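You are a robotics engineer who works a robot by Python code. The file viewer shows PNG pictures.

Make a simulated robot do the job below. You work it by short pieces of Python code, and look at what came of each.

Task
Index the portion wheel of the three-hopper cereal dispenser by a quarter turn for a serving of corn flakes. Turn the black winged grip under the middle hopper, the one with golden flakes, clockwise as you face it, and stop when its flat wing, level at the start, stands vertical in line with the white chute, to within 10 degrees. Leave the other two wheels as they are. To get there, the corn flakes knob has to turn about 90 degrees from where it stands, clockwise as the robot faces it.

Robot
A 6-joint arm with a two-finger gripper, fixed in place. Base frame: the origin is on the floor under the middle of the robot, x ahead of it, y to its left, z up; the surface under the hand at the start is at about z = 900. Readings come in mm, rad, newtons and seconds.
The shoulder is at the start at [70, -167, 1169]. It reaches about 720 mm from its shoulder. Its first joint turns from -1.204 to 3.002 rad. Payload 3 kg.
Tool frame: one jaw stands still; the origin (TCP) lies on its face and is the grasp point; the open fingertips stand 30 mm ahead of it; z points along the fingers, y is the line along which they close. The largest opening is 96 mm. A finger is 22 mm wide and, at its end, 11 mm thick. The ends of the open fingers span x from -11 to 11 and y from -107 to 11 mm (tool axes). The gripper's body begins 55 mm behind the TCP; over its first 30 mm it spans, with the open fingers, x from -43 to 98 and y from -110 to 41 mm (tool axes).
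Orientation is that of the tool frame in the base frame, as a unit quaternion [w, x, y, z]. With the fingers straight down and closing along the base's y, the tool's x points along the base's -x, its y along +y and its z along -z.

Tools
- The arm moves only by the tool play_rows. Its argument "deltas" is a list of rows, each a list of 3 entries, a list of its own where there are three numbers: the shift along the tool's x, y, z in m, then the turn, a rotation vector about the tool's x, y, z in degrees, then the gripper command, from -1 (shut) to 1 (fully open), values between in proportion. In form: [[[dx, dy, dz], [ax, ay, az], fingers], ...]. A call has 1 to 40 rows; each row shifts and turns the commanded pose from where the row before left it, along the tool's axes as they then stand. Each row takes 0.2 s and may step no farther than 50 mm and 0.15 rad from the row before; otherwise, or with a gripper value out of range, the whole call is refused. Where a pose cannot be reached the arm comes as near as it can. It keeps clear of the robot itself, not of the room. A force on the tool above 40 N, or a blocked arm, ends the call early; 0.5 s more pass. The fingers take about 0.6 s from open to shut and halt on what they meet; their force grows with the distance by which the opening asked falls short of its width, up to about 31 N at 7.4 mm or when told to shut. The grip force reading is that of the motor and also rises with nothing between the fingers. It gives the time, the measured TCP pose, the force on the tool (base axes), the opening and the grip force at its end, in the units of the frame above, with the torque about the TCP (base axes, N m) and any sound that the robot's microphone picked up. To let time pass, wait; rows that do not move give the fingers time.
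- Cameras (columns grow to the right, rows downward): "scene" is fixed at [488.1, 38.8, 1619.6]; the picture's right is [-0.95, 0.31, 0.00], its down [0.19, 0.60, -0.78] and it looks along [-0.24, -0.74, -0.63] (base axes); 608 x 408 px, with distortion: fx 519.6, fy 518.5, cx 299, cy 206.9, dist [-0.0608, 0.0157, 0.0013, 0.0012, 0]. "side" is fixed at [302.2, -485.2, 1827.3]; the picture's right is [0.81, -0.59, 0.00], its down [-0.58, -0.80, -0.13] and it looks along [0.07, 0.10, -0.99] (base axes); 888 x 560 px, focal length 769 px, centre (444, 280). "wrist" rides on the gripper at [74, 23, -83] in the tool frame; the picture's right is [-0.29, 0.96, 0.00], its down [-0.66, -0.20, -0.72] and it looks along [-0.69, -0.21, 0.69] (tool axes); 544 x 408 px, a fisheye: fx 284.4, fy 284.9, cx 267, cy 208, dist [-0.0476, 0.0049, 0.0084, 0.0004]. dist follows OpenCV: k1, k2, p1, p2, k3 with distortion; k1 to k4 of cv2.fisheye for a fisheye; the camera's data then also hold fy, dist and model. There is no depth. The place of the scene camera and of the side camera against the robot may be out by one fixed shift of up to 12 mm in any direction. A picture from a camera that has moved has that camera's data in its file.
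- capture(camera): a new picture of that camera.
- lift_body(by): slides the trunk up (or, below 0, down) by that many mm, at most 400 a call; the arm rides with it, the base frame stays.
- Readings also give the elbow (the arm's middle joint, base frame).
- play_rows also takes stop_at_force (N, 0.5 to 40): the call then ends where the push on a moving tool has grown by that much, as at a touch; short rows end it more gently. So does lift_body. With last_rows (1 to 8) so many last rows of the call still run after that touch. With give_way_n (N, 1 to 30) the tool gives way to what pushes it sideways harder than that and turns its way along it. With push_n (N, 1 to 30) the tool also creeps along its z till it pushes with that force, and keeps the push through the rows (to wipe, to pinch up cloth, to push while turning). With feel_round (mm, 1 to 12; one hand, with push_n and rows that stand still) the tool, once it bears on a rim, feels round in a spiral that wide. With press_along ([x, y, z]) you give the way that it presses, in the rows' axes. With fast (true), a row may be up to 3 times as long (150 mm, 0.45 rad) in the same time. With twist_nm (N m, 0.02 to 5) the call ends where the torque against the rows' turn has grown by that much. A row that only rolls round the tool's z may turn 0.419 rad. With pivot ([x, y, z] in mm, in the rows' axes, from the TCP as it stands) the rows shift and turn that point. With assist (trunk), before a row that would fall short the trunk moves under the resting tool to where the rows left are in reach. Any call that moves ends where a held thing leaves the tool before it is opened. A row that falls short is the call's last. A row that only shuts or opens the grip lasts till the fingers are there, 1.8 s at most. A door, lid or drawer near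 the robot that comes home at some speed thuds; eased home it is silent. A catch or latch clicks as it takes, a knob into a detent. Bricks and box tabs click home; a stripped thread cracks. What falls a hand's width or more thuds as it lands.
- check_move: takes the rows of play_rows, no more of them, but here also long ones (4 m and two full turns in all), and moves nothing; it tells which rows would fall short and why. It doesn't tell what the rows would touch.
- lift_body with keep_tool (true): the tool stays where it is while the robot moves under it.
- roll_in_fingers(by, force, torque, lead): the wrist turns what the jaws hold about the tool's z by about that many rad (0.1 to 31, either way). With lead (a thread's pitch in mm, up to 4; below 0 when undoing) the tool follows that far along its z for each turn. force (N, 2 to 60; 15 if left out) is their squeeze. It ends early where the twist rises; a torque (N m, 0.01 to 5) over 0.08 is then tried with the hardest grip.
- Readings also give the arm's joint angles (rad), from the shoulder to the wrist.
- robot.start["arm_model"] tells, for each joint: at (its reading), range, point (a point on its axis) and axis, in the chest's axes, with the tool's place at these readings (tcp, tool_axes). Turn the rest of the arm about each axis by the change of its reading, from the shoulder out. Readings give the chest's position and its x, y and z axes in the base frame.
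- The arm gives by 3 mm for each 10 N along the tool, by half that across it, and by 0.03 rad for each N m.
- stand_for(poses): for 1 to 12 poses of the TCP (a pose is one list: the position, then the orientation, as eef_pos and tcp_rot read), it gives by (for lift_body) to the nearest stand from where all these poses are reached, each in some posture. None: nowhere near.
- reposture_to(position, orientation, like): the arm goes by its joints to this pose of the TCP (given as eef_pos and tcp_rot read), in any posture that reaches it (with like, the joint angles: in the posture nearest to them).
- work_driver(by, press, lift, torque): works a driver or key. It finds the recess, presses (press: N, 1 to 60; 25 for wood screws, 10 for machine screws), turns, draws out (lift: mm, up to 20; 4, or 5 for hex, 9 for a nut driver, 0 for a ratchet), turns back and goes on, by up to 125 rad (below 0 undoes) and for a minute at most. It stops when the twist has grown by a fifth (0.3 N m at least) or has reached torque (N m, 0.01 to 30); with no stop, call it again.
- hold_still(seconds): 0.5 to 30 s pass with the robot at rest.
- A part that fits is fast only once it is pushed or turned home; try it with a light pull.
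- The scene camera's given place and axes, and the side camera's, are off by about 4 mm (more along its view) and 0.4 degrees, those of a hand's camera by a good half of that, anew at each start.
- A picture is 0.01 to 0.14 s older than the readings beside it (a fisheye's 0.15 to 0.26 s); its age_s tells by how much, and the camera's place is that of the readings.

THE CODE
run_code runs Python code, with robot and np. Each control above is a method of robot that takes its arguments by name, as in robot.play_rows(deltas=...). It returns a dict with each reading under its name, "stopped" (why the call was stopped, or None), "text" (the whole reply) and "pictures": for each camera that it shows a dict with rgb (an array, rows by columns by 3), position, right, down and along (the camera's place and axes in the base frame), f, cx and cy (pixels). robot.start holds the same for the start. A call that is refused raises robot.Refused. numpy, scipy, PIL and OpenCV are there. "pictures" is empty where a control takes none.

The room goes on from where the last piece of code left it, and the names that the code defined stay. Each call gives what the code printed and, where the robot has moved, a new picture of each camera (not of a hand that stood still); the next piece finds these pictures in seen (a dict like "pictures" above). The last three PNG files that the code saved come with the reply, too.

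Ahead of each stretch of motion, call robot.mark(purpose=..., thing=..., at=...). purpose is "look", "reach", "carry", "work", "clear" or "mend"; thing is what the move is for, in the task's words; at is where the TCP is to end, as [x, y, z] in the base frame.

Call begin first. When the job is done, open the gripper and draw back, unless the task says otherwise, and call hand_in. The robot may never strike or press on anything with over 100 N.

Request:
begin()

```text
The code runs in /workdir/runs/start0.
clock: 0.0
eef_pos: [301.5, -421.3, 1184.1]
tcp_rot: [0.0, -0.001, 1.0, 0.001]
ft_force: [-0.3, -0.7, -0.7]
ft_torque: [-0.04, -0.04, 0.02]
gripper_width: 95.8
finger_force: 0.0
joint angles: [0.469, 1.993, 0.0, 1.864, 2.103, -1.904, 0.281]
elbow: [45.4, -409.5, 1279.6]
trunk travel left (down, up): [-746.0, 194.0]
chest position: [0.2, -5.6, 1169.3]
chest axes: [[1.0, -0.0004, 0.0001], [0.0004, 1.0, 0.0028], [-0.0001, -0.0028, 1.0]]
at 0 s; pictures: scene, wrist, side
```

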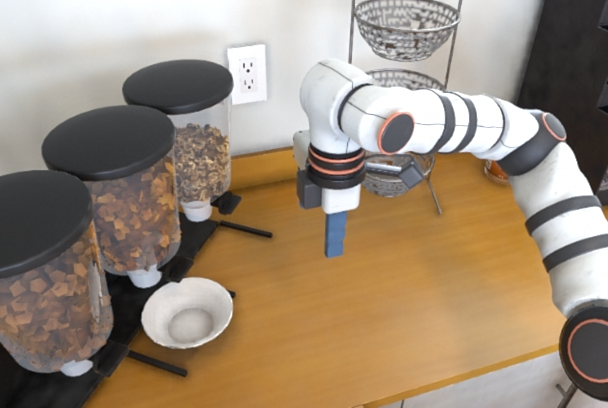

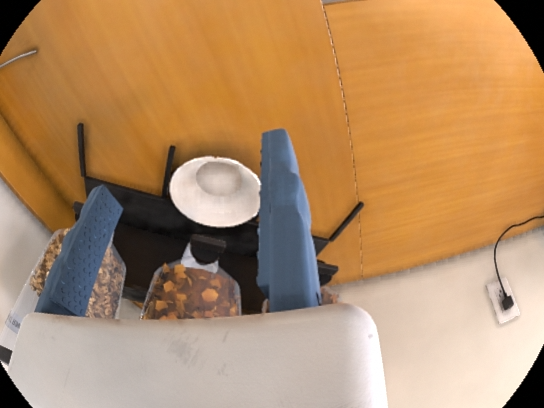

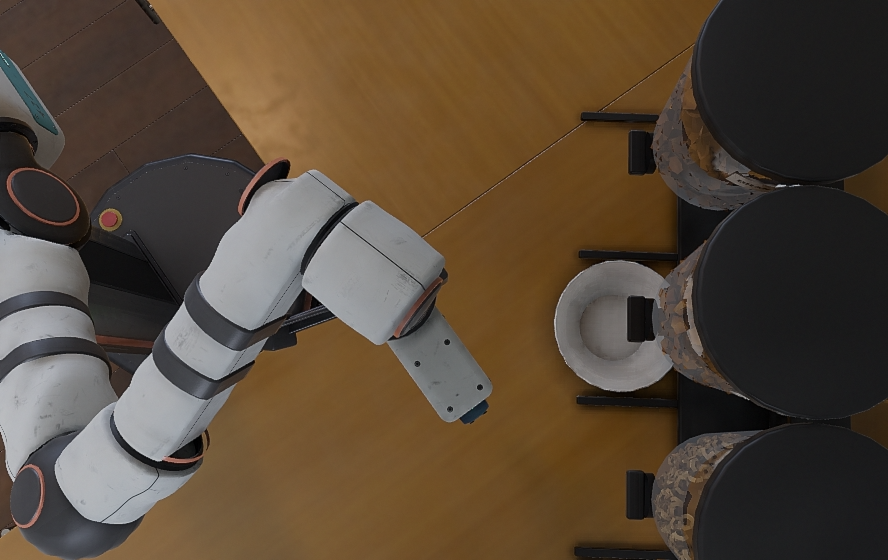

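```python
from PIL import Image
import cv2
s=robot.start
for k,v in s.items():
    if k!='pictures': print(k,v)
for c,p in s['pictures'].items():
    print(c,{k:v for k,v in p.items() if k!='rgb'})
def crop(p,box,sc,name):
    im=Image.fromarray(p['rgb']).crop(box); im=im.resize((im.width*sc,im.height*sc),Image.BICUBIC); im.save(name)
P=s['pictures']
crop(P['side'],(540,220,740,420),5,'a.png')
crop(P['scene'],(60,170,280,400),4,'b.png')
crop(P['wrist'],(140,180,280,320),7,'c.png')
```

```text
stopped None
text clock: 0.0
eef_pos: [301.5, -421.3, 1184.1]
tcp_rot: [0.0, -0.001, 1.0, 0.001]
ft_force: [-0.3, -0.7, -0.7]
ft_torque: [-0.04, -0.04, 0.02]
gripper_width: 95.8
finger_force: 0.0
joint angles: [0.469, 1.993, 0.0, 1.864, 2.103, -1.904, 0.281]
elbow: [45.4, -409.5, 1279.6]
trunk travel left (down, up): [-746.0, 194.0]
chest position: [0.2, -5.6, 1169.3]
chest axes: [[1.0, -0.0004, 0.0001], [0.0004, 1.0, 0.0028], [-0.0001, -0.0028, 1.0]]
clock 0.0
eef_pos [301.5, -421.3, 1184.1]
tcp_rot [0.0, -0.001, 1.0, 0.001]
ft_force [-0.3, -0.7, -0.7]
ft_torque [-0.04, -0.04, 0.02]
gripper_width 95.8
finger_force 0.0
joint angles [0.469, 1.993, 0.0, 1.864, 2.103, -1.904, 0.281]
elbow [45.4, -409.5, 1279.6]
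trunk travel left (down, up) [-746.0, 194.0]
chest position [0.2, -5.6, 1169.3]
chest axes [[1.0, -0.0004, 0.0001], [0.0004, 1.0, 0.0028], [-0.0001, -0.0028, 1.0]]
arm_model {'at': [0.46984, 1.99282, 0.0, 1.86419, 2.1026, -1.90503, 0.281], 'range': [[-1.15192, 2.96706], [-0.40143, 2.56563], [0.0, 0.0], [0.03491, 2.51327], [-2.86234, 2.86234], [-2.00713, 2.00713], [-3.00197, 3.00197]], 'point': [[70.1, -99.4, 0.2], [70.1, -163.7, 0.4], [55.5, -235.5, 29.4], [46.0, -402.9, 109.5], [124.1, -404.8, 150.1], [301.3, -412.4, 208.5], [301.3, -412.6, 153.5]], 'axis': [[0.0, -1.0, 0.0028], [-0.8917, -0.0013, -0.4526], [0.0, 0.0, 0.0], [-0.4129, 0.4119, 0.8123], [0.9072, 0.2647, 0.3269], [0.2787, -0.9604, 0.0043], [0.0001, -0.0045, -1.0]], 'slides': [False, False, False, False, False, False, False], 'tcp': [301.3, -413.2, 18.5], 'tool_axes': [[-1.0, -0.0014, -0.0001], [-0.0014, 1.0, -0.0045], [0.0001, -0.0045, -1.0]]}
scene {'position': array([ 488.1,   38.8, 1619.6]), 'right': array([-0.9521,  0.3057,  0.    ]), 'down': array([ 0.1916,  0.5968, -0.7792]), 'along': array([-0.2382, -0.7419, -0.6268]), 'f': 519.6, 'cx': 299.0, 'cy': 206.9, 'fy': 518.5, 'dist': array([-0.0608,  0.0157,  0.0013,  0.0012,  0.    ]), 'model': 'radial', 'age_s': 0.038}
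wrist {'position': array([ 226.2, -400.3, 1268.8]), 'right': array([0.292 , 0.9565, 0.0023]), 'down': array([ 0.6599, -0.2031,  0.7233]), 'along': array([ 0.6923, -0.2097, -0.6905]), 'f': 284.4, 'cx': 267.0, 'cy': 208.0, 'fy': 284.9, 'dist': array([-0.0476,  0.0049,  0.0084,  0.0004]), 'model': 'fisheye', 'age_s': 0.179}
side {'position': array([ 302.2, -485.2, 1827.3]), 'right': array([ 0.8084, -0.5886,  0.    ]), 'down': array([-0.584 , -0.802 , -0.1252]), 'along': array([ 0.0737,  0.1012, -0.9921]), 'f': 769.3, 'cx': 444.0, 'cy': 280.0, 'age_s': 0.042}
at 0 s; pictures: a.png, b.png, c.png
```

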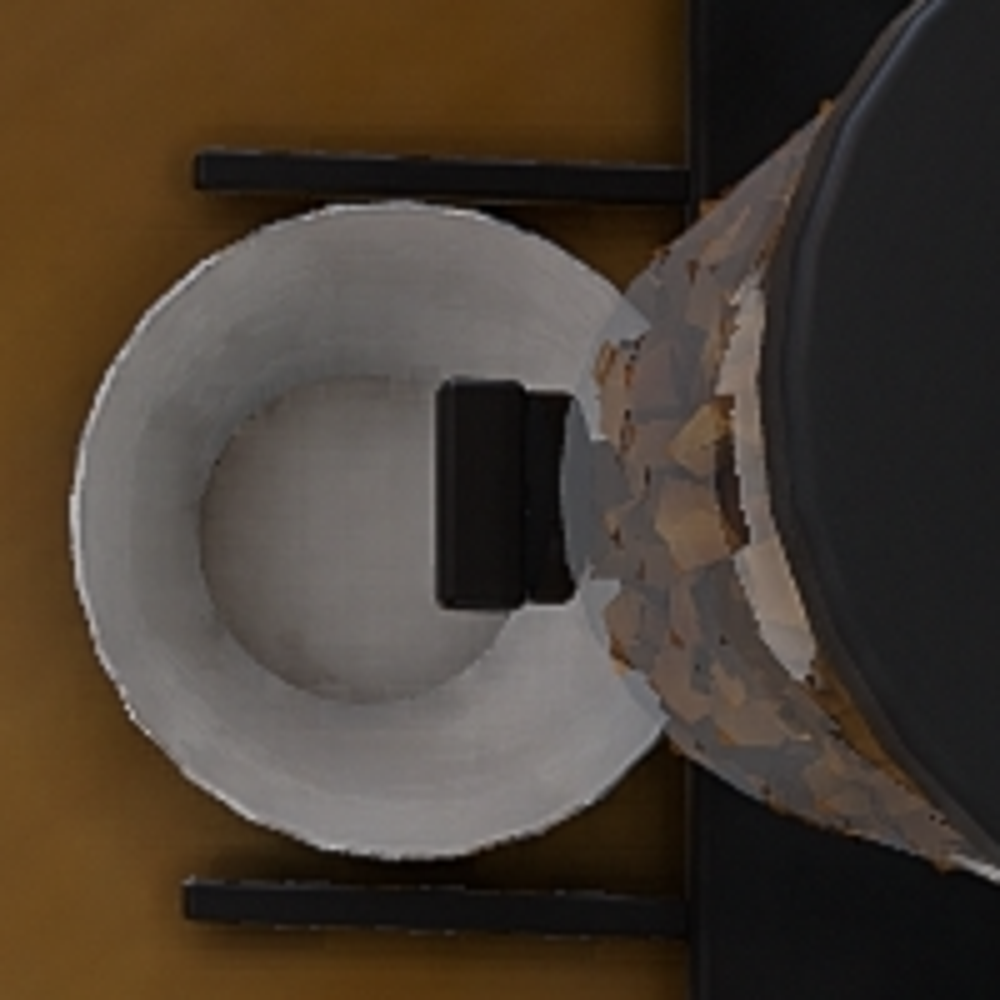

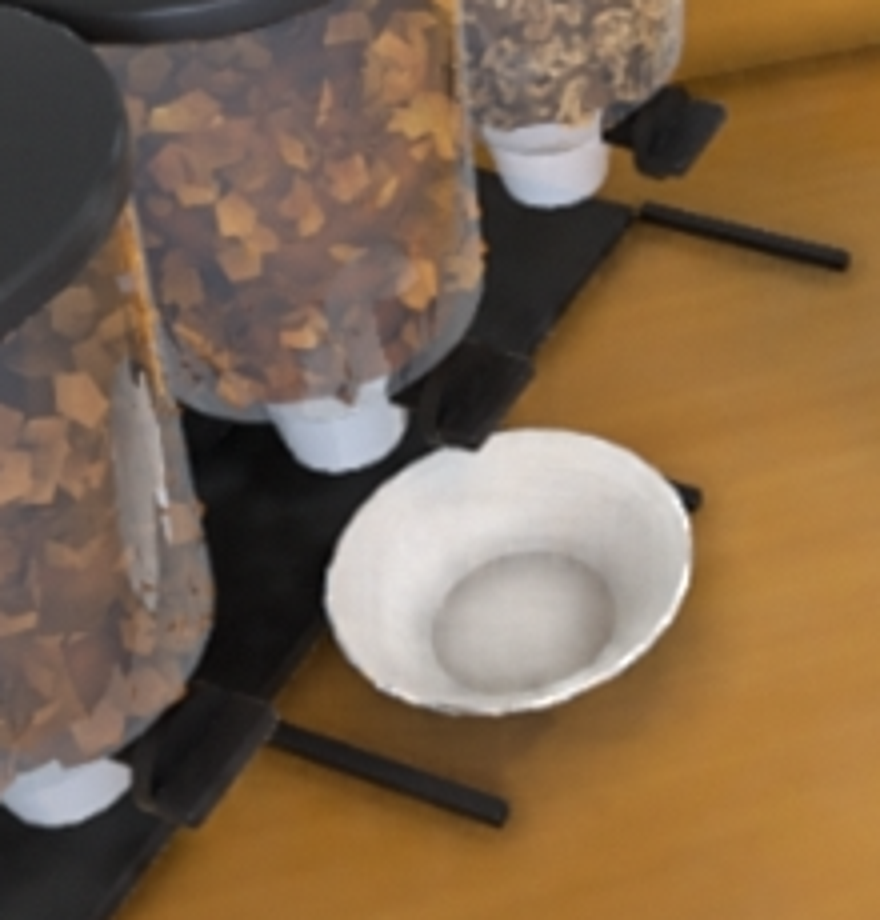

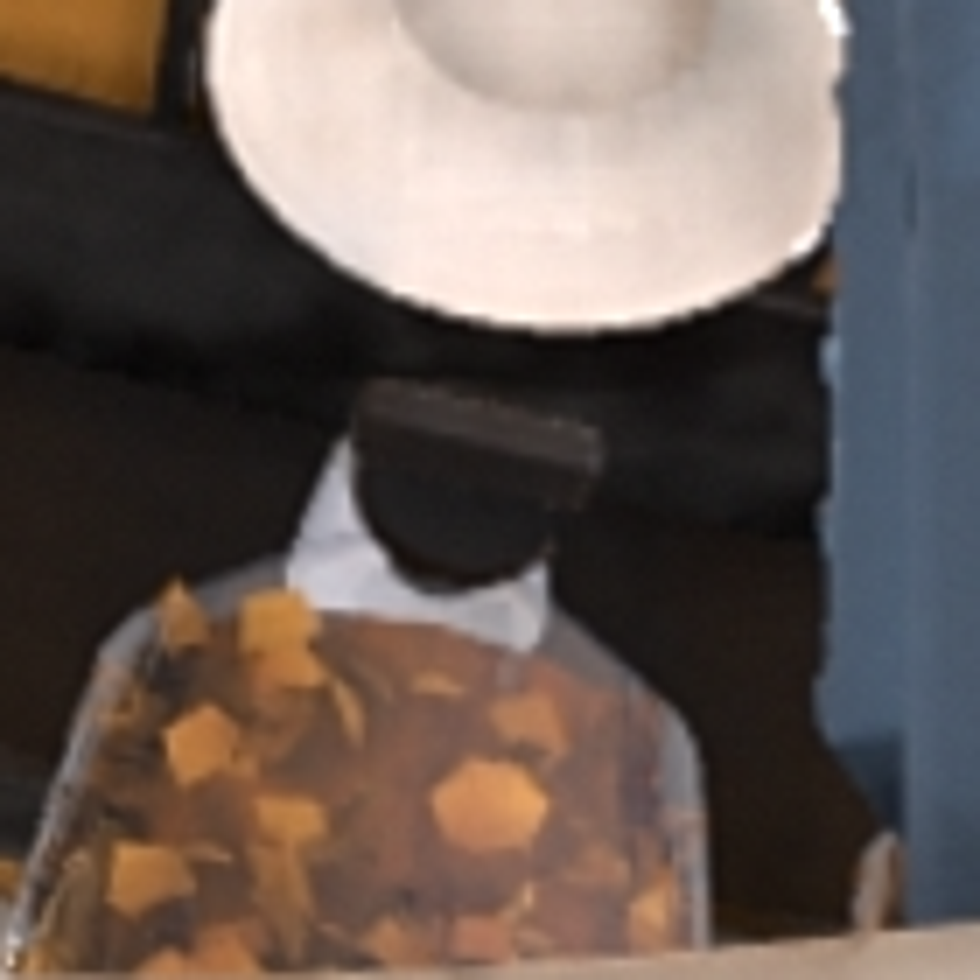

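```python
def cropg(p,box,sc,name,g=0.5,step=5):
    from PIL import ImageDraw
    a=(255*(p['rgb']/255.)**g).astype(np.uint8)
    im=Image.fromarray(a).crop(box); im=im.resize((im.width*sc,im.height*sc),Image.BICUBIC)
    d=ImageDraw.Draw(im)
    for x in range(box[0],box[2]):
        if x%step==0: X=(x-box[0]+.5)*sc; d.line([X,0,X,8],fill='red'); d.text((X+2,8),str(x),fill='red')
    for y in range(box[1],box[3]):
        if y%step==0: Y=(y-box[1]+.5)*sc; d.line([0,Y,8,Y],fill='red'); d.text((10,Y-5),str(y),fill='red')
    if name: im.save(name)
    return im
cropg(P['side'],(615,285,680,350),14,'a.png')
cropg(P['scene'],(150,240,210,295),16,'b.png')
cropg(P['wrist'],(178,222,238,277),16,'c.png')
```

```text
at 0 s; pictures: a.png, b.png, c.png
```

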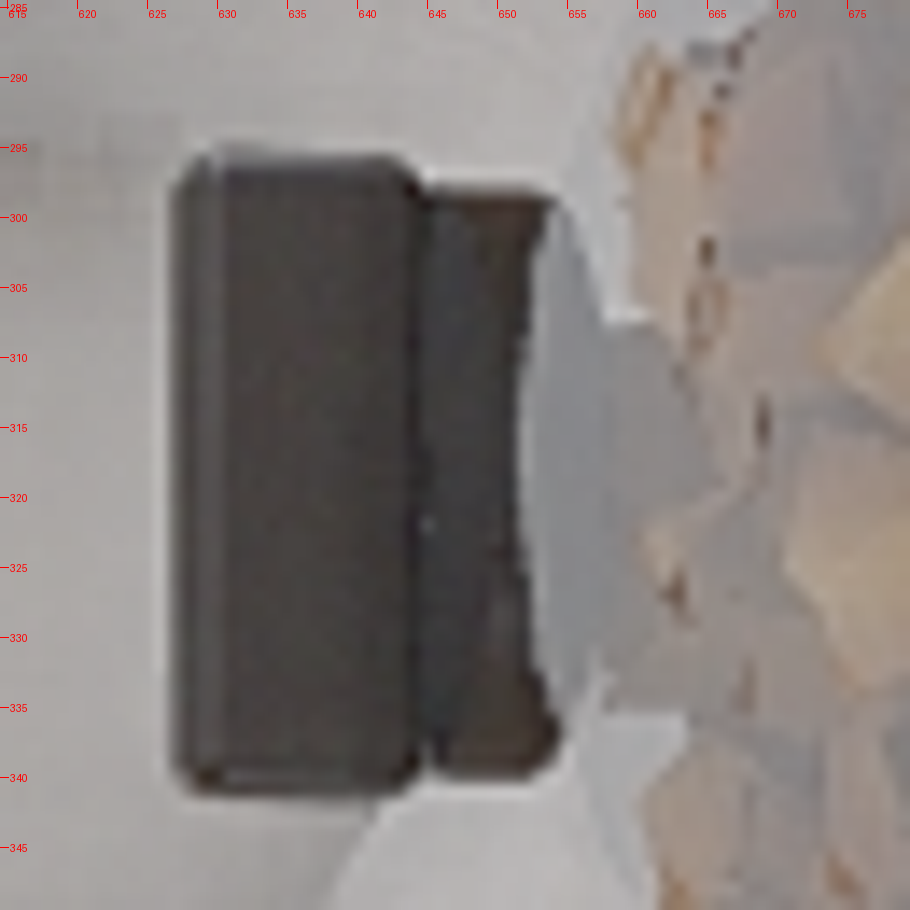

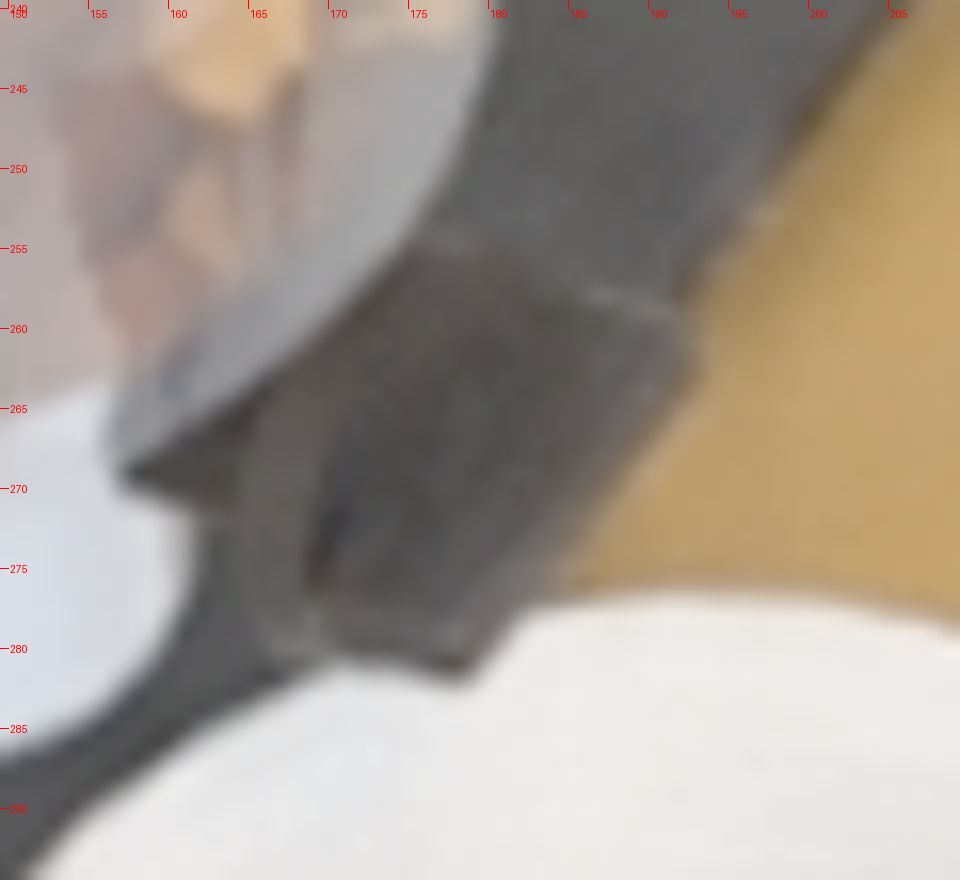

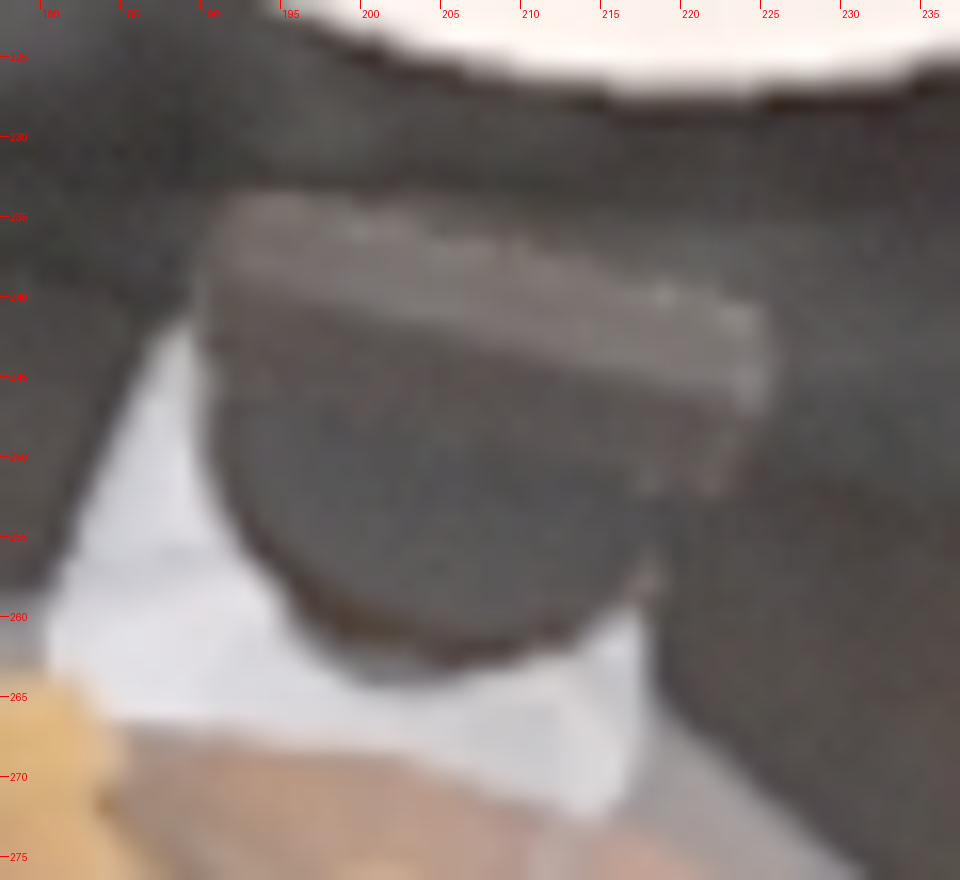

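```python
from scipy.spatial.transform import Rotation as Rot
def KD(p):
    K=np.array([[p['f'],0,p['cx']],[0,p.get('fy',p['f']),p['cy']],[0,0,1.]])
    return K,np.array(p.get('dist',np.zeros(5)),float)
def RC(p): return np.array([p['right'],p['down'],p['along']]).T
def ray(p,u,v):
    K,D=KD(p); pt=np.array([[[u,v]]],float)
    n=(cv2.fisheye.undistortPoints(pt,K,D) if p.get('model')=='fisheye' else cv2.undistortPoints(pt,K,D))[0,0]
    d=RC(p)@np.array([n[0],n[1],1]); return np.array(p['position'],float),d/np.linalg.norm(d)
def proj(p,X):
    K,D=KD(p); Xc=(np.atleast_2d(X)-p['position'])@RC(p)
    if p.get('model')=='fisheye': return cv2.fisheye.projectPoints(Xc[None].astype(float),np.zeros(3),np.zeros(3),K,D)[0][0]
    return cv2.projectPoints(Xc.astype(float),np.zeros(3),np.zeros(3),K,D)[0][:,0]
def tri(rs):
    A=sum(np.eye(3)-np.outer(d,d) for o,d in rs); b=sum((np.eye(3)-np.outer(d,d))@o for o,d in rs)
    X=np.linalg.solve(A,b); return X,[round(np.linalg.norm(np.cross(X-o,d)),1) for o,d in rs]
def onz(p,u,v,z):
    o,d=ray(p,u,v); return o+d*(z-o[2])/d[2]
np.set_printoptions(precision=3,suppress=True)
# top front corners
A=[ray(P['side'],629,296),ray(P['scene'],178.5,279),ray(P['wrist'],225,246)]
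B=[ray(P['side'],629,341.3),ray(P['scene'],192,259.5),ray(P['wrist'],190.8,238.3)]
for r in (A,B):
    print(tri(r),tri(r[:2]),tri([r[0],r[2]]),tri(r[1:]))
cropg(P['side'],(560,90,720,560),2,'a.png',step=20)
im1=cropg(P['side'],(615,120,680,185),8,None);im2=cropg(P['side'],(615,462,680,527),8,None)
Image.fromarray(np.hstack([im1,im2])).save('b.png')
im1=cropg(P['scene'],(195,175,255,230),10,None);im2=cropg(P['scene'],(80,330,140,385),10,None)
Image.fromarray(np.hstack([im1,im2])).save('c.png')
```

```text
(array([ 498.465, -533.338, 1049.046]), [np.float64(5.3), np.float64(4.8), np.float64(7.1)]) (array([ 499.245, -528.988, 1048.961]), [np.float64(3.2), np.float64(3.2)]) (array([ 498.507, -534.431, 1052.774]), [np.float64(5.7), np.float64(5.7)]) (array([ 497.33 , -537.059, 1046.495]), [np.float64(5.2), np.float64(5.2)])
(array([ 471.163, -569.778, 1048.71 ]), [np.float64(4.8), np.float64(4.7), np.float64(7.8)]) (array([ 472.441, -565.736, 1047.241]), [np.float64(2.3), np.float64(2.3)]) (array([ 469.456, -569.982, 1054.704]), [np.float64(5.7), np.float64(5.7)]) (array([ 470.954, -574.815, 1045.196]), [np.float64(5.6), np.float64(5.6)])
at 0 s; pictures: a.png, b.png, c.png
```

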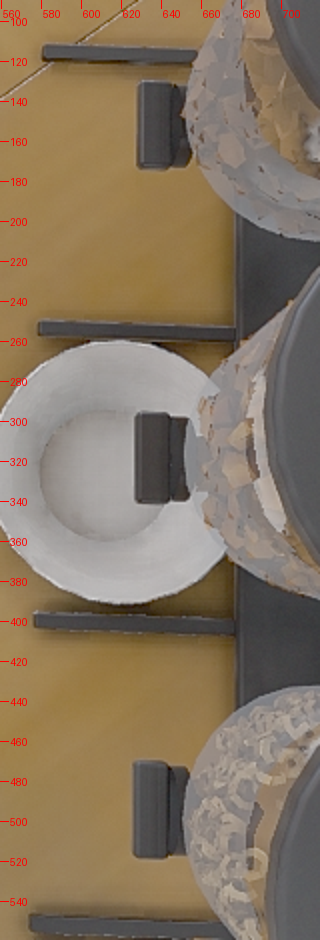

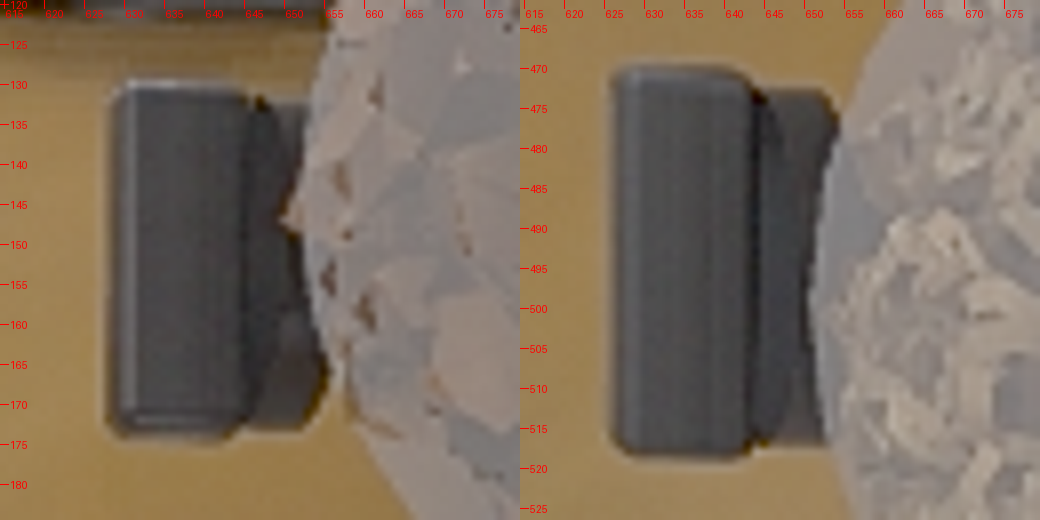

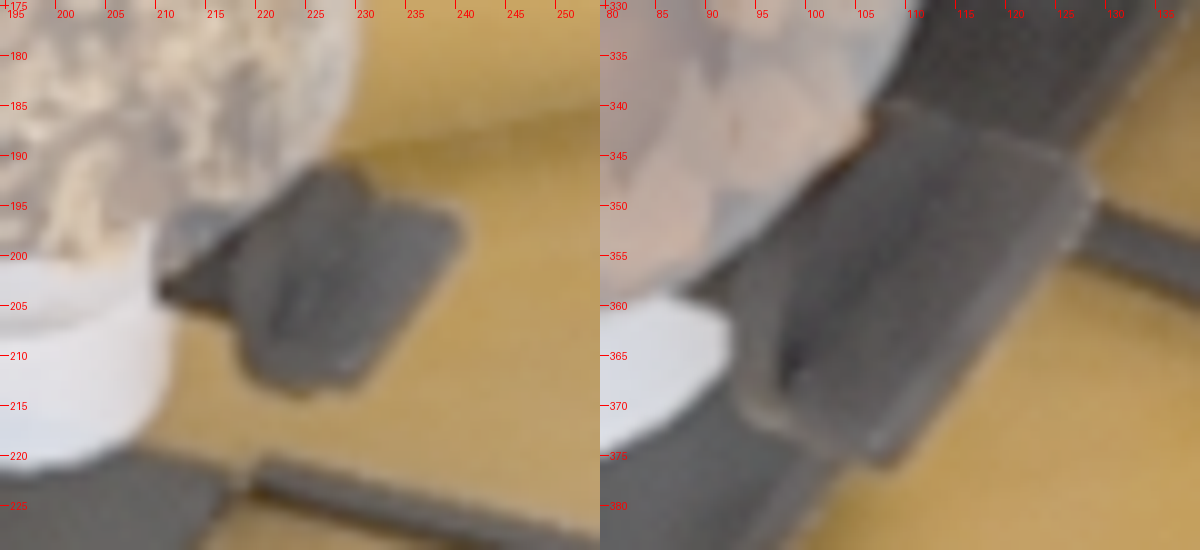

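```python
k1=onz(P['side'],628,152,1045);k2=onz(P['side'],626.7,318.5,1045);k3=onz(P['side'],625.8,494,1045)
print(k1,k2,k3); L=(k1-k3)/np.linalg.norm(k1-k3); Z=np.array([0,0,1.]); N=np.cross(L,Z); print('left',L,'in',N,np.degrees(np.arctan2(N[1],N[0])))
b1=onz(P['side'],678,205,912);b2=onz(P['side'],677.5,440,912);print((b1-b2)/np.linalg.norm(b1-b2))
K0=np.array([485,-552,1045.])
def loc(X): X=np.array(X)-K0; return np.array([X@N,X@L,X[2]+K0[2]])
# bowl rim circle fit
from scipy.optimize import least_squares
sd=[(540+x/5,220+y/5) for x,y in [(70,520),(400,202),(400,860),(200,262),(190,780),(560,245),(600,790)]]
sc=[(60+x/4,170+y/4) for x,y in [(326,595),(692,555),(540,429),(480,714),(640,660),(380,690),(640,460),(370,500)]]
def fit(sd,sc,x0):
    def f(x):
        return [np.linalg.norm(onz(P[c],u-.5,v-.5,x[2])[:2]-x[:2])-x[3] for c,l in (('side',sd),('scene',sc)) for u,v in l]
    r=least_squares(f,x0); return r.x,np.abs(r.fun).max()
x,e=fit(sd,sc,[500,-560,960,70]);print('bowl',x,e,loc(x[:3]))
x,e=fit([(694,300),(800,185),(810,418),(725,218),(728,380),(870,207)],[(42,150),(175,132),(115,105),(100,172),(70,120),(150,160)],[560,-600,1300,80]);print('lid',x,e,loc(x[:3]))
am=s['arm_model']; CP=np.array(s['chest position']); CA=np.array(s['chest axes']).T
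def fk(q,allp=False):
    R=np.eye(3);t=np.zeros(3);pts=[]
    for i in range(7):
        a=np.array(am['axis'][i]);p=np.array(am['point'][i]); pts.append(CP+CA@(R@p+t))
        if np.linalg.norm(a)<.5: continue
        Ri=Rot.from_rotvec(a/np.linalg.norm(a)*(q[i]-am['at'][i])).as_matrix()
        t=t+R@(p-Ri@p);R=R@Ri
    T=CP+CA@(R@np.array(am['tcp'])+t);RR=CA@R@np.array(am['tool_axes']).T
    return (T,RR,pts) if allp else (T,RR)
def ik(T,R,q0):
    idx=[0,1,3,4,5,6]
    def f(x):
        q=np.zeros(7);q[idx]=x;t,r=fk(q);return np.r_[t-T,200*Rot.from_matrix(r@R.T).as_rotvec()]
    r=least_squares(f,np.array(q0)[idx]);q=np.zeros(7);q[idx]=r.x;return q,np.abs(r.fun).max()
def Rq(q): return Rot.from_quat([q[1],q[2],q[3],q[0]]).as_matrix()
def qR(R): q=Rot.from_matrix(R).as_quat(); return [q[3],q[0],q[1],q[2]]
def Rz(a): return Rot.from_rotvec([0,0,np.radians(a)]).as_matrix()
RA=np.array([-L,-Z,N]).T; RB=np.array([L,Z,N]).T
R0=Rq(s['tcp_rot']);T0=np.array(s['eef_pos'])
for nm,Rg in (('A',RA),('B',RB)):
    print(nm,np.linalg.det(Rg)); q=s['joint angles']; rv=Rot.from_matrix(R0.T@Rg).as_rotvec(); print(np.degrees(np.linalg.norm(rv)))
    Tg=K0-70*N
    for u in np.linspace(0,1,11):
        q,e=ik(T0+(Tg-T0)*u,R0@Rot.from_rotvec(rv*u).as_matrix(),q);pts=fk(q,1)[2];print(q,round(e,1),pts[3].round(),pts[5].round())
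    for a in (0,45,90):
        q,e=ik(K0-17*N,Rg@Rz(a),q);pts=fk(q,1)[2];print(a,q,round(e,1),pts[3].round(),pts[5].round())
```

```text
[ 595.558 -409.601 1045.   ] [ 487.485 -546.885 1045.   ] [ 380.12  -684.021 1045.   ]
left [0.618 0.787 0.   ] in [ 0.787 -0.618  0.   ] -38.13428415576397
[0.621 0.784 0.   ]
bowl [ 495.715 -553.334  946.752   75.314] 4.182899476762458 [  9.252   5.567 946.752]
lid [ 547.719 -594.956 1269.525   84.671] 4.075557294281126 [  75.858    4.941 1269.525]
A 0.9999999999999999
101.07413843309992
[ 0.485  1.959  0.     1.863  2.08  -1.928  0.287] 0.0 [  48. -412. 1270.] [ 302. -422. 1374.]
[ 0.677  1.62   0.     1.986  1.737 -2.163  0.329] 1.6 [  83. -432. 1197.] [ 303. -403. 1359.]
[ 0.626  1.554  0.     2.055  1.522 -2.145  0.246] 7.9 [  95. -432. 1182.] [ 312. -385. 1343.]
[ 0.569  1.447  0.     2.115  1.257 -2.152  0.15 ] 14.5 [ 111. -430. 1157.] [ 321. -367. 1322.]
[ 0.505  1.282  0.     2.161  0.9   -2.172  0.   ] 20.2 [ 130. -421. 1117.] [ 328. -349. 1293.]
[ 0.388  1.168  0.     2.193  0.566 -2.093 -0.136] 23.9 [ 135. -411. 1084.] [ 330. -333. 1257.]
[ 0.218  1.138  0.     2.206  0.318 -1.919 -0.173] 26.8 [ 121. -408. 1068.] [ 331. -323. 1216.]
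[ 0.021  1.15   0.     2.183  0.096 -1.699 -0.124] 28.9 [ 100. -409. 1063.] [ 331. -320. 1169.]
[-0.187  1.195  0.     2.106 -0.134 -1.46   0.019] 30.4 [  79. -414. 1069.] [ 328. -326. 1119.]
[-0.385  1.269  0.     1.967 -0.396 -1.24   0.27 ] 26.7 [  66. -420. 1087.] [ 321. -344. 1068.]
[-0.552  1.361  0.     1.781 -0.688 -1.093  0.604] 19.4 [  65. -426. 1108.] [ 311. -374. 1023.]
0 [-0.463  1.396  0.     1.595 -0.677 -0.827  0.658] 4.7 [  74. -428. 1116.] [ 329. -422. 1041.]
45 [-0.463  1.396  0.     1.595 -0.677 -0.827  1.444] 4.7 [  74. -428. 1116.] [ 329. -422. 1041.]
90 [-0.463  1.396  0.     1.595 -0.677 -0.827  2.229] 4.7 [  74. -428. 1116.] [ 329. -422. 1041.]
B 0.9999999999999999
144.0137044802812
[ 0.485  1.959  0.     1.863  2.08  -1.928  0.287] 0.0 [  48. -412. 1270.] [ 302. -422. 1374.]
[ 0.697  1.649  0.     1.833  1.884 -2.075  0.51 ] 9.1 [  78. -431. 1203.] [ 299. -444. 1366.]
[ 0.663  1.636  0.     1.762  1.842 -1.948  0.597] 23.7 [  81. -431. 1200.] [ 304. -464. 1357.]
[ 0.617  1.625  0.     1.697  1.801 -1.81   0.686] 39.0 [  84. -432. 1197.] [ 310. -482. 1345.]
[ 0.558  1.615  0.     1.644  1.761 -1.656  0.786] 53.8 [  87. -432. 1194.] [ 318. -496. 1328.]
[ 0.485  1.602  0.     1.612  1.705 -1.485  0.917] 67.5 [  91. -432. 1189.] [ 327. -505. 1308.]
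[ 0.403  1.563  0.     1.658  1.537 -1.312  1.175] 80.6 [  96. -432. 1178.] [ 342. -493. 1284.]
[-0.034  1.207  0.     2.131  0.16  -1.296  2.227] 84.1 [  95. -415. 1075.] [ 338. -334. 1158.]
[-0.372  1.271  0.     1.959 -0.41  -1.038  2.982] 66.6 [  68. -420. 1087.] [ 323. -345. 1071.]
[-0.515  1.343  0.     1.825 -0.657 -1.036  3.502] 42.8 [  65. -425. 1104.] [ 313. -364. 1033.]
[-0.552  1.361  0.     1.781 -0.688 -1.093  3.746] 19.4 [  65. -426. 1108.] [ 310. -374. 1023.]
0 [-0.463  1.396  0.     1.595 -0.677 -0.827  3.8  ] 4.7 [  74. -428. 1116.] [ 329. -422. 1041.]
45 [-0.463  1.396  0.     1.595 -0.677 -0.827  4.586] 4.7 [  74. -428. 1116.] [ 329. -422. 1041.]
90 [-0.463  1.396  0.     1.595 -0.677 -0.827  5.371] 4.7 [  74. -428. 1116.] [ 329. -422. 1041.]
at 0 s; pictures: none, as the robot has not moved
```

```python
for nm,Rg in (('A',RA),('B',RB)):
    poses=[list(K0-80*N)+qR(Rg),list(K0-17*N)+qR(Rg),list(K0-17*N)+qR(Rg@Rz(90)),list(K0-100*N)+qR(Rg@Rz(90))]
    print(nm,robot.stand_for(poses=[[float(v) for v in p] for p in poses])['text'])
rng=np.random.default_rng(0); lo=np.array(am['range'])[:,0];hi=np.array(am['range'])[:,1]
def allik(T,R,n=30):
    out=[]
    for i in range(n):
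        q,e=ik(T,R,rng.uniform(lo,hi)); q=(q+np.pi)%(2*np.pi)-np.pi
        if e<.05 and (q[:6]>=lo[:6]-1e-6).all() and (q[:6]<=hi[:6]+1e-6).all() and not any(np.abs(q-o).max()<.02 for o in out): out.append(q)
    return out
for dz in (-250,0,50,100,150,190):
    for d in (17,90):
        print(dz,d,[str(q) for q in allik(K0-d*N-dz*Z,RA,12)])
print(onz(P['side'],150,0,900),onz(P['side'],262,158,900))
```

```text
A by: 100.0
B by: 100.0
-250 17 []
-250 90 []
0 17 []
0 90 []
50 17 ['[-0.271  1.071  0.     1.467 -0.928 -0.644  0.55 ]', '[-0.32   1.438  0.     1.76   2.709  0.896 -2.768]']
50 90 []
100 17 ['[-0.167  0.899  0.     1.286 -1.24  -0.541  0.702]']
100 90 ['[-0.654  1.514  0.     1.978  2.565  1.224 -2.529]', '[-1.131  1.738  0.     1.705 -0.665 -1.334  1.201]']
150 17 ['[-0.075  0.792  0.     1.08  -1.611 -0.496  0.985]', '[-0.126  0.92   0.     1.514  2.276  0.637 -2.869]']
150 90 ['[-0.473  1.08   0.     1.847  2.309  0.962 -2.736]', '[-0.425  0.844  0.     1.439 -1.346 -0.734  0.818]']
190 17 ['[-0.048  0.764  0.     1.361  2.019  0.551 -2.755]', '[ 0.016  0.724  0.     0.89  -1.929 -0.506  1.243]']
190 90 ['[-0.379  0.858  0.     1.708  2.11   0.814 -2.741]', '[-0.328  0.733  0.     1.259 -1.594 -0.68   0.981]']
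[279.975 120.287 900.   ] [ 278.417 -134.559  900.   ]
at 0 s; pictures: scene, wrist, side
```

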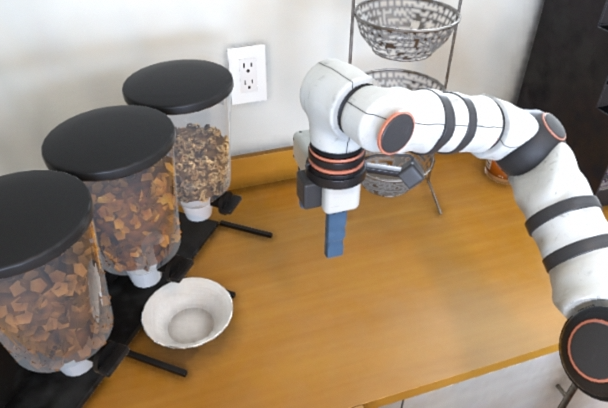

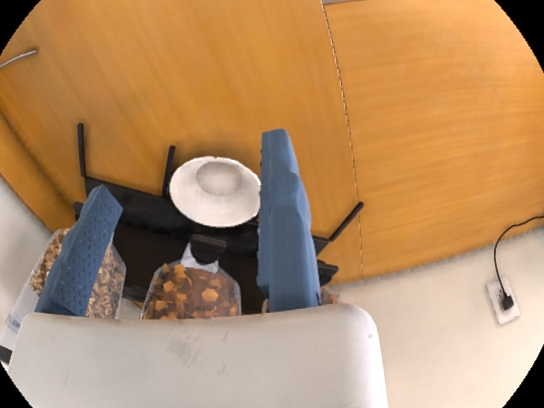

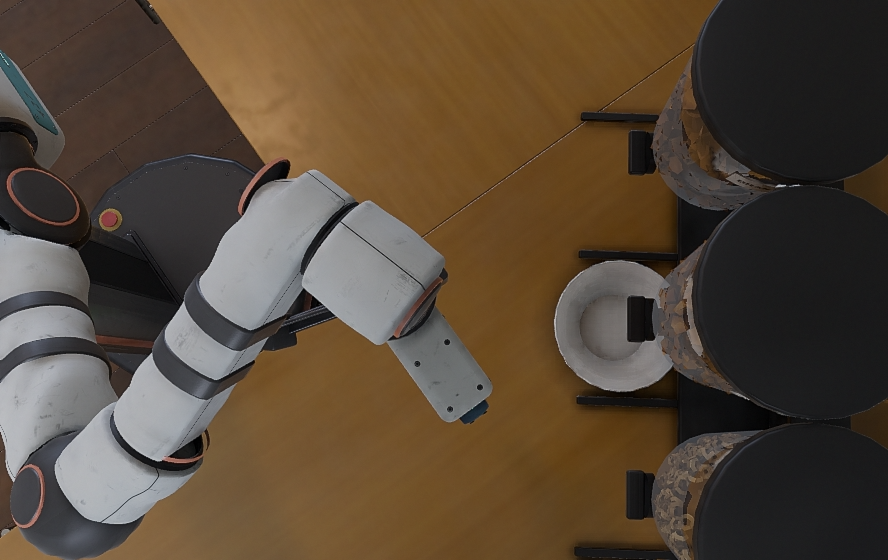

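```python
def jac(q):
    t,r=fk(q);J=[]
    for i in [0,1,3,4,5,6]:
        q2=np.array(q,float);q2[i]+=1e-5;t2,r2=fk(q2);J.append(np.r_[(t2-t)/300,Rot.from_matrix(r2@r.T).as_rotvec()]/1e-5)
    return np.array(J).T
for dz in (130,150,170):
    q=[-0.075,0.792,0,1.08,-1.611,-0.496,0.985]
    for d in (10,40,70,100,120):
        q,e=ik(K0-d*N-dz*Z,RA,q);J=jac(q);print(dz,d,q,round(e,2),round(np.linalg.det(J),3),np.linalg.svd(J)[1][-1].round(3))
hp=np.array([[x,y,z] for x in (-11,11) for y in (-107,11) for z in (30,-50)]+[[x,y,z] for x in (-43,98) for y in (-110,41) for z in (-55,-110)])
H=[K0+76*N+k*174*L for k in (-1,0,1)]
def clr(T,R):
    W=T+hp@R.T
    c=min(np.hypot(np.maximum(np.linalg.norm(W[:,:2]-h[:2],axis=1)-88,0),np.maximum(W[:,2]-1285,0)).min() for h in H)
    return round(c),round(W[:,2].min())
dz=150;q0=np.array(s['joint angles'])
qA,e=ik(K0-75*N-dz*Z,RA,[-0.425,0.844,0,1.439,-1.346,-0.734,0.818])
for u in np.linspace(0,1,16):
    q=q0+(qA-q0)*u;T,R,pts=fk(q,1);T=T+dz*Z;print(round(u,2),T.round(),R[:,2],(pts[5]+dz*Z).round(),clr(T,R),round(np.linalg.det(jac(q)),3))
print(qA, onz(P['scene'],440,213,900))
```

```text
130 10 [-0.076  0.824  0.     1.125 -1.498 -0.483  0.89 ] 0.0 -0.284 0.154
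130 40 [-0.234  0.855  0.     1.29  -1.353 -0.59   0.803] 0.0 -0.296 0.189
130 70 [-0.384  0.893  0.     1.436 -1.265 -0.703  0.769] 0.0 -0.291 0.223
130 100 [-0.527  0.933  0.     1.564 -1.213 -0.821  0.764] 0.0 -0.273 0.231
130 120 [-0.617  0.96   0.     1.642 -1.192 -0.899  0.769] 0.0 -0.256 0.209
150 10 [-0.038  0.789  0.     1.039 -1.657 -0.476  1.019] 0.0 -0.312 0.151
150 40 [-0.193  0.807  0.     1.205 -1.492 -0.568  0.902] 0.0 -0.331 0.181
150 70 [-0.336  0.829  0.     1.351 -1.39  -0.667  0.84 ] 0.0 -0.337 0.213
150 100 [-0.469  0.851  0.     1.48  -1.33  -0.767  0.811] 0.0 -0.331 0.241
150 120 [-0.552  0.864  0.     1.557 -1.308 -0.833  0.802] 0.0 -0.322 0.251
170 10 [ 0.005  0.755  0.     0.947 -1.819 -0.479  1.151] 0.0 -0.336 0.15
170 40 [-0.15   0.765  0.     1.116 -1.636 -0.556  1.013] 0.0 -0.364 0.176
170 70 [-0.29   0.776  0.     1.263 -1.519 -0.642  0.928] 0.0 -0.379 0.204
170 100 [-0.418  0.787  0.     1.392 -1.449 -0.73   0.88 ] 0.0 -0.382 0.232
170 120 [-0.497  0.792  0.     1.47  -1.423 -0.787  0.86 ] 0.0 -0.38 0.248
0.0 [ 302. -419. 1337.] [ 0.    -0.001 -1.   ] [ 301. -419. 1527.] (157, 1306) 0.161
0.07 [ 332. -455. 1323.] [ 0.091 -0.113 -0.989] [ 315. -433. 1511.] (113, 1291) 0.154
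0.13 [ 359. -490. 1310.] [ 0.166 -0.234 -0.958] [ 327. -446. 1492.] (73, 1277) 0.149
0.2 [ 380. -525. 1299.] [ 0.225 -0.359 -0.906] [ 337. -456. 1471.] (41, 1265) 0.143
0.27 [ 397. -556. 1288.] [ 0.268 -0.483 -0.834] [ 346. -464. 1446.] (24, 1254) 0.134
0.33 [ 409. -584. 1278.] [ 0.297 -0.6   -0.743] [ 353. -470. 1419.] (14, 1246) 0.117
0.4 [ 417. -606. 1269.] [ 0.317 -0.703 -0.637] [ 357. -473. 1390.] (15, 1227) 0.09
0.47 [ 423. -622. 1259.] [ 0.333 -0.787 -0.52 ] [ 360. -473. 1358.] (8, 1203) 0.053
0.53 [ 427. -631. 1248.] [ 0.352 -0.848 -0.396] [ 360. -470. 1324.] (0, 1181) 0.006
0.6 [ 431. -633. 1235.] [ 0.38  -0.884 -0.273] [ 358. -465. 1287.] (0, 1159) -0.047
0.67 [ 434. -627. 1219.] [ 0.421 -0.893 -0.159] [ 354. -458. 1249.] (0, 1138) -0.101
0.73 [ 437. -614. 1197.] [ 0.477 -0.877 -0.063] [ 346. -448. 1209.] (0, 1116) -0.155
0.8 [ 439. -595. 1170.] [ 0.547 -0.837  0.007] [ 335. -436. 1169.] (0, 1092) -0.206
0.87 [ 439. -570. 1135.] [ 0.627 -0.778  0.044] [ 320. -422. 1127.] (0, 1064) -0.253
0.93 [ 435. -540. 1094.] [ 0.71  -0.703  0.042] [ 300. -406. 1086.] (4, 1035) -0.298
1.0 [ 426. -506. 1045.] [ 0.787 -0.618  0.   ] [ 277. -388. 1045.] (33, 1004) -0.337
[-0.359  0.833  0.     1.374 -1.377 -0.683  0.834] [ -72.265 -698.616  900.   ]
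at 0 s; pictures: none, as the robot has not moved
```

```python
def show(qa,qb,dz,n=12):
    for u in np.linspace(0,1,n):
        q=qa+(qb-qa)*u;T,R,pts=fk(q,1);T=T+dz*Z;print(round(u,2),T.round(),R[:,2],(pts[5]+dz*Z).round(),(pts[3]+dz*Z).round(),clr(T,R),round(np.linalg.det(jac(q)),3))
qB2,e=ik(K0-85*N-dz*Z,RB,[-0.473,1.08,0,1.847,2.309,0.962,0.4]);print(qB2,e);show(q0,qB2,dz)
qA2=qB2.copy();qA2[6]-=np.pi;print(qA2);show(q0,qA2,dz)
for d in (100,120):
    qA,e=ik(K0-d*N-dz*Z,RA,qA);print(d,qA);show(q0,qA,dz)
```

```text
[-0.451  1.069  0.     1.827  2.309  0.94   0.396] 1.4210854715202004e-12
0.0 [ 302. -419. 1337.] [ 0.    -0.001 -1.   ] [ 301. -419. 1527.] [  46. -409. 1428.] (157, 1306) 0.161
0.09 [ 356. -393. 1301.] [ 0.157  0.17  -0.973] [ 326. -425. 1486.] [  63. -417. 1410.] (105, 1252) 0.112
0.18 [ 403. -366. 1273.] [ 0.305  0.334 -0.892] [ 346. -430. 1443.] [  77. -423. 1391.] (69, 1207) 0.056
0.27 [ 445. -344. 1252.] [ 0.447  0.465 -0.764] [ 360. -432. 1397.] [  87. -428. 1369.] (60, 1171) 0.002
0.36 [ 479. -330. 1235.] [ 0.586  0.541 -0.604] [ 368. -433. 1350.] [  94. -431. 1345.] (55, 1143) -0.039
0.45 [ 507. -328. 1220.] [ 0.719  0.546 -0.43 ] [ 371. -432. 1302.] [  98. -432. 1321.] (48, 1113) -0.057
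0.55 [ 527. -338. 1204.] [ 0.84   0.474 -0.266] [ 367. -428. 1254.] [  97. -431. 1297.] (32, 1081) -0.049
0.64 [ 536. -360. 1183.] [ 0.936  0.328 -0.13 ] [ 358. -423. 1207.] [  93. -428. 1273.] (17, 1054) -0.012
0.73 [ 532. -392. 1156.] [ 0.992  0.123 -0.035] [ 343. -415. 1162.] [  84. -424. 1250.] (9, 1027) 0.052
0.82 [ 512. -429. 1122.] [ 0.993 -0.121  0.013] [ 323. -406. 1120.] [  73. -417. 1229.] (25, 999) 0.135
0.91 [ 474. -467. 1084.] [ 0.926 -0.377  0.02 ] [ 298. -395. 1080.] [  58. -409. 1210.] (27, 967) 0.229
1.0 [ 418. -500. 1045.] [ 0.787 -0.618  0.   ] [ 269. -382. 1045.] [  40. -400. 1194.] (43, 935) 0.322
[-0.451  1.069  0.     1.827  2.309  0.94  -2.745]
0.0 [ 302. -419. 1337.] [ 0.    -0.001 -1.   ] [ 301. -419. 1527.] [  46. -409. 1428.] (157, 1306) 0.161
0.09 [ 356. -393. 1301.] [ 0.157  0.17  -0.973] [ 326. -425. 1486.] [  63. -417. 1410.] (93, 1257) 0.112
0.18 [ 403. -366. 1273.] [ 0.305  0.334 -0.892] [ 346. -430. 1443.] [  77. -423. 1391.] (76, 1229) 0.056
0.27 [ 445. -344. 1252.] [ 0.447  0.465 -0.764] [ 360. -432. 1397.] [  87. -428. 1369.] (41, 1220) 0.002
0.36 [ 479. -330. 1235.] [ 0.586  0.541 -0.604] [ 368. -433. 1350.] [  94. -431. 1345.] (19, 1185) -0.039
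0.45 [ 507. -328. 1220.] [ 0.719  0.546 -0.43 ] [ 371. -432. 1302.] [  98. -432. 1321.] (4, 1148) -0.057
0.55 [ 527. -338. 1203.] [ 0.84   0.474 -0.266] [ 367. -428. 1254.] [  97. -431. 1297.] (0, 1118) -0.049
0.64 [ 536. -360. 1183.] [ 0.936  0.328 -0.13 ] [ 358. -423. 1207.] [  93. -428. 1273.] (0, 1092) -0.012
0.73 [ 532. -392. 1156.] [ 0.992  0.123 -0.035] [ 343. -415. 1162.] [  84. -424. 1250.] (0, 1068) 0.052
0.82 [ 512. -429. 1122.] [ 0.993 -0.121  0.013] [ 323. -406. 1120.] [  73. -417. 1229.] (24, 1042) 0.135
0.91 [ 474. -467. 1084.] [ 0.926 -0.377  0.02 ] [ 298. -395. 1080.] [  58. -409. 1210.] (18, 1019) 0.229
1.0 [ 418. -500. 1045.] [ 0.787 -0.618  0.   ] [ 269. -382. 1045.] [  40. -400. 1194.] (43, 1004) 0.322
100 [-0.469  0.851  0.     1.48  -1.33  -0.767  0.811]
0.0 [ 302. -419. 1337.] [ 0.    -0.001 -1.   ] [ 301. -419. 1527.] [  46. -409. 1428.] (157, 1306) 0.161
0.09 [ 341. -465. 1315.] [ 0.1   -0.158 -0.982] [ 322. -436. 1501.] [  65. -419. 1406.] (100, 1282) 0.15
0.18 [ 372. -510. 1295.] [ 0.178 -0.325 -0.929] [ 339. -449. 1471.] [  80. -426. 1381.] (51, 1261) 0.143
0.27 [ 396. -550. 1276.] [ 0.234 -0.49  -0.84 ] [ 351. -457. 1436.] [  91. -430. 1354.] (17, 1243) 0.132
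0.36 [ 411. -583. 1260.] [ 0.273 -0.64  -0.718] [ 359. -461. 1396.] [  97. -432. 1325.] (4, 1227) 0.109
0.45 [ 421. -606. 1244.] [ 0.305 -0.762 -0.571] [ 363. -461. 1352.] [  99. -431. 1295.] (2, 1197) 0.068
0.55 [ 426. -617. 1227.] [ 0.343 -0.845 -0.41 ] [ 361. -456. 1305.] [  95. -427. 1266.] (0, 1165) 0.01
0.64 [ 429. -614. 1207.] [ 0.396 -0.883 -0.251] [ 354. -447. 1255.] [  87. -420. 1238.] (0, 1135) -0.059
0.73 [ 430. -599. 1181.] [ 0.472 -0.875 -0.112] [ 341. -433. 1203.] [  75. -410. 1212.] (0, 1106) -0.13
0.82 [ 429. -572. 1146.] [ 0.569 -0.822 -0.014] [ 320. -416. 1149.] [  59. -398. 1188.] (0, 1075) -0.201
0.91 [ 422. -535. 1101.] [ 0.68  -0.733  0.026] [ 293. -396. 1096.] [  39. -384. 1168.] (18, 1040) -0.268
1.0 [ 406. -490. 1045.] [ 0.787 -0.618  0.   ] [ 257. -373. 1045.] [  17. -367. 1152.] (58, 1004) -0.331
120 [-0.552  0.864  0.     1.557 -1.308 -0.833  0.802]
0.0 [ 302. -419. 1337.] [ 0.    -0.001 -1.   ] [ 301. -419. 1527.] [  46. -409. 1428.] (157, 1306) 0.161
0.09 [ 340. -464. 1312.] [ 0.086 -0.16  -0.983] [ 323. -434. 1499.] [  65. -419. 1406.] (101, 1280) 0.149
0.18 [ 370. -507. 1289.] [ 0.153 -0.327 -0.933] [ 341. -445. 1467.] [  81. -426. 1381.] (53, 1256) 0.142
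0.27 [ 393. -545. 1269.] [ 0.204 -0.49  -0.847] [ 354. -452. 1430.] [  92. -430. 1354.] (17, 1235) 0.132
0.36 [ 409. -575. 1250.] [ 0.245 -0.638 -0.731] [ 362. -454. 1388.] [  97. -432. 1325.] (5, 1217) 0.111
0.45 [ 418. -596. 1232.] [ 0.283 -0.758 -0.589] [ 365. -452. 1344.] [  98. -431. 1296.] (0, 1190) 0.074
0.55 [ 424. -605. 1214.] [ 0.327 -0.84  -0.432] [ 361. -446. 1296.] [  93. -427. 1267.] (0, 1156) 0.02
0.64 [ 425. -602. 1193.] [ 0.388 -0.879 -0.276] [ 352. -435. 1246.] [  84. -420. 1239.] (0, 1126) -0.046
0.73 [ 424. -587. 1168.] [ 0.468 -0.873 -0.138] [ 335. -421. 1194.] [  69. -411. 1214.] (6, 1097) -0.116
0.82 [ 419. -560. 1136.] [ 0.568 -0.822 -0.037] [ 311. -404. 1143.] [  51. -400. 1192.] (12, 1068) -0.186
0.91 [ 409. -523. 1095.] [ 0.679 -0.734  0.013] [ 280. -383. 1093.] [  29. -385. 1173.] (35, 1037) -0.255
1.0 [ 391. -478. 1045.] [ 0.787 -0.618  0.   ] [ 241. -361. 1045.] [   4. -369. 1160.] (78, 1004) -0.322
at 0 s; pictures: none, as the robot has not moved
```

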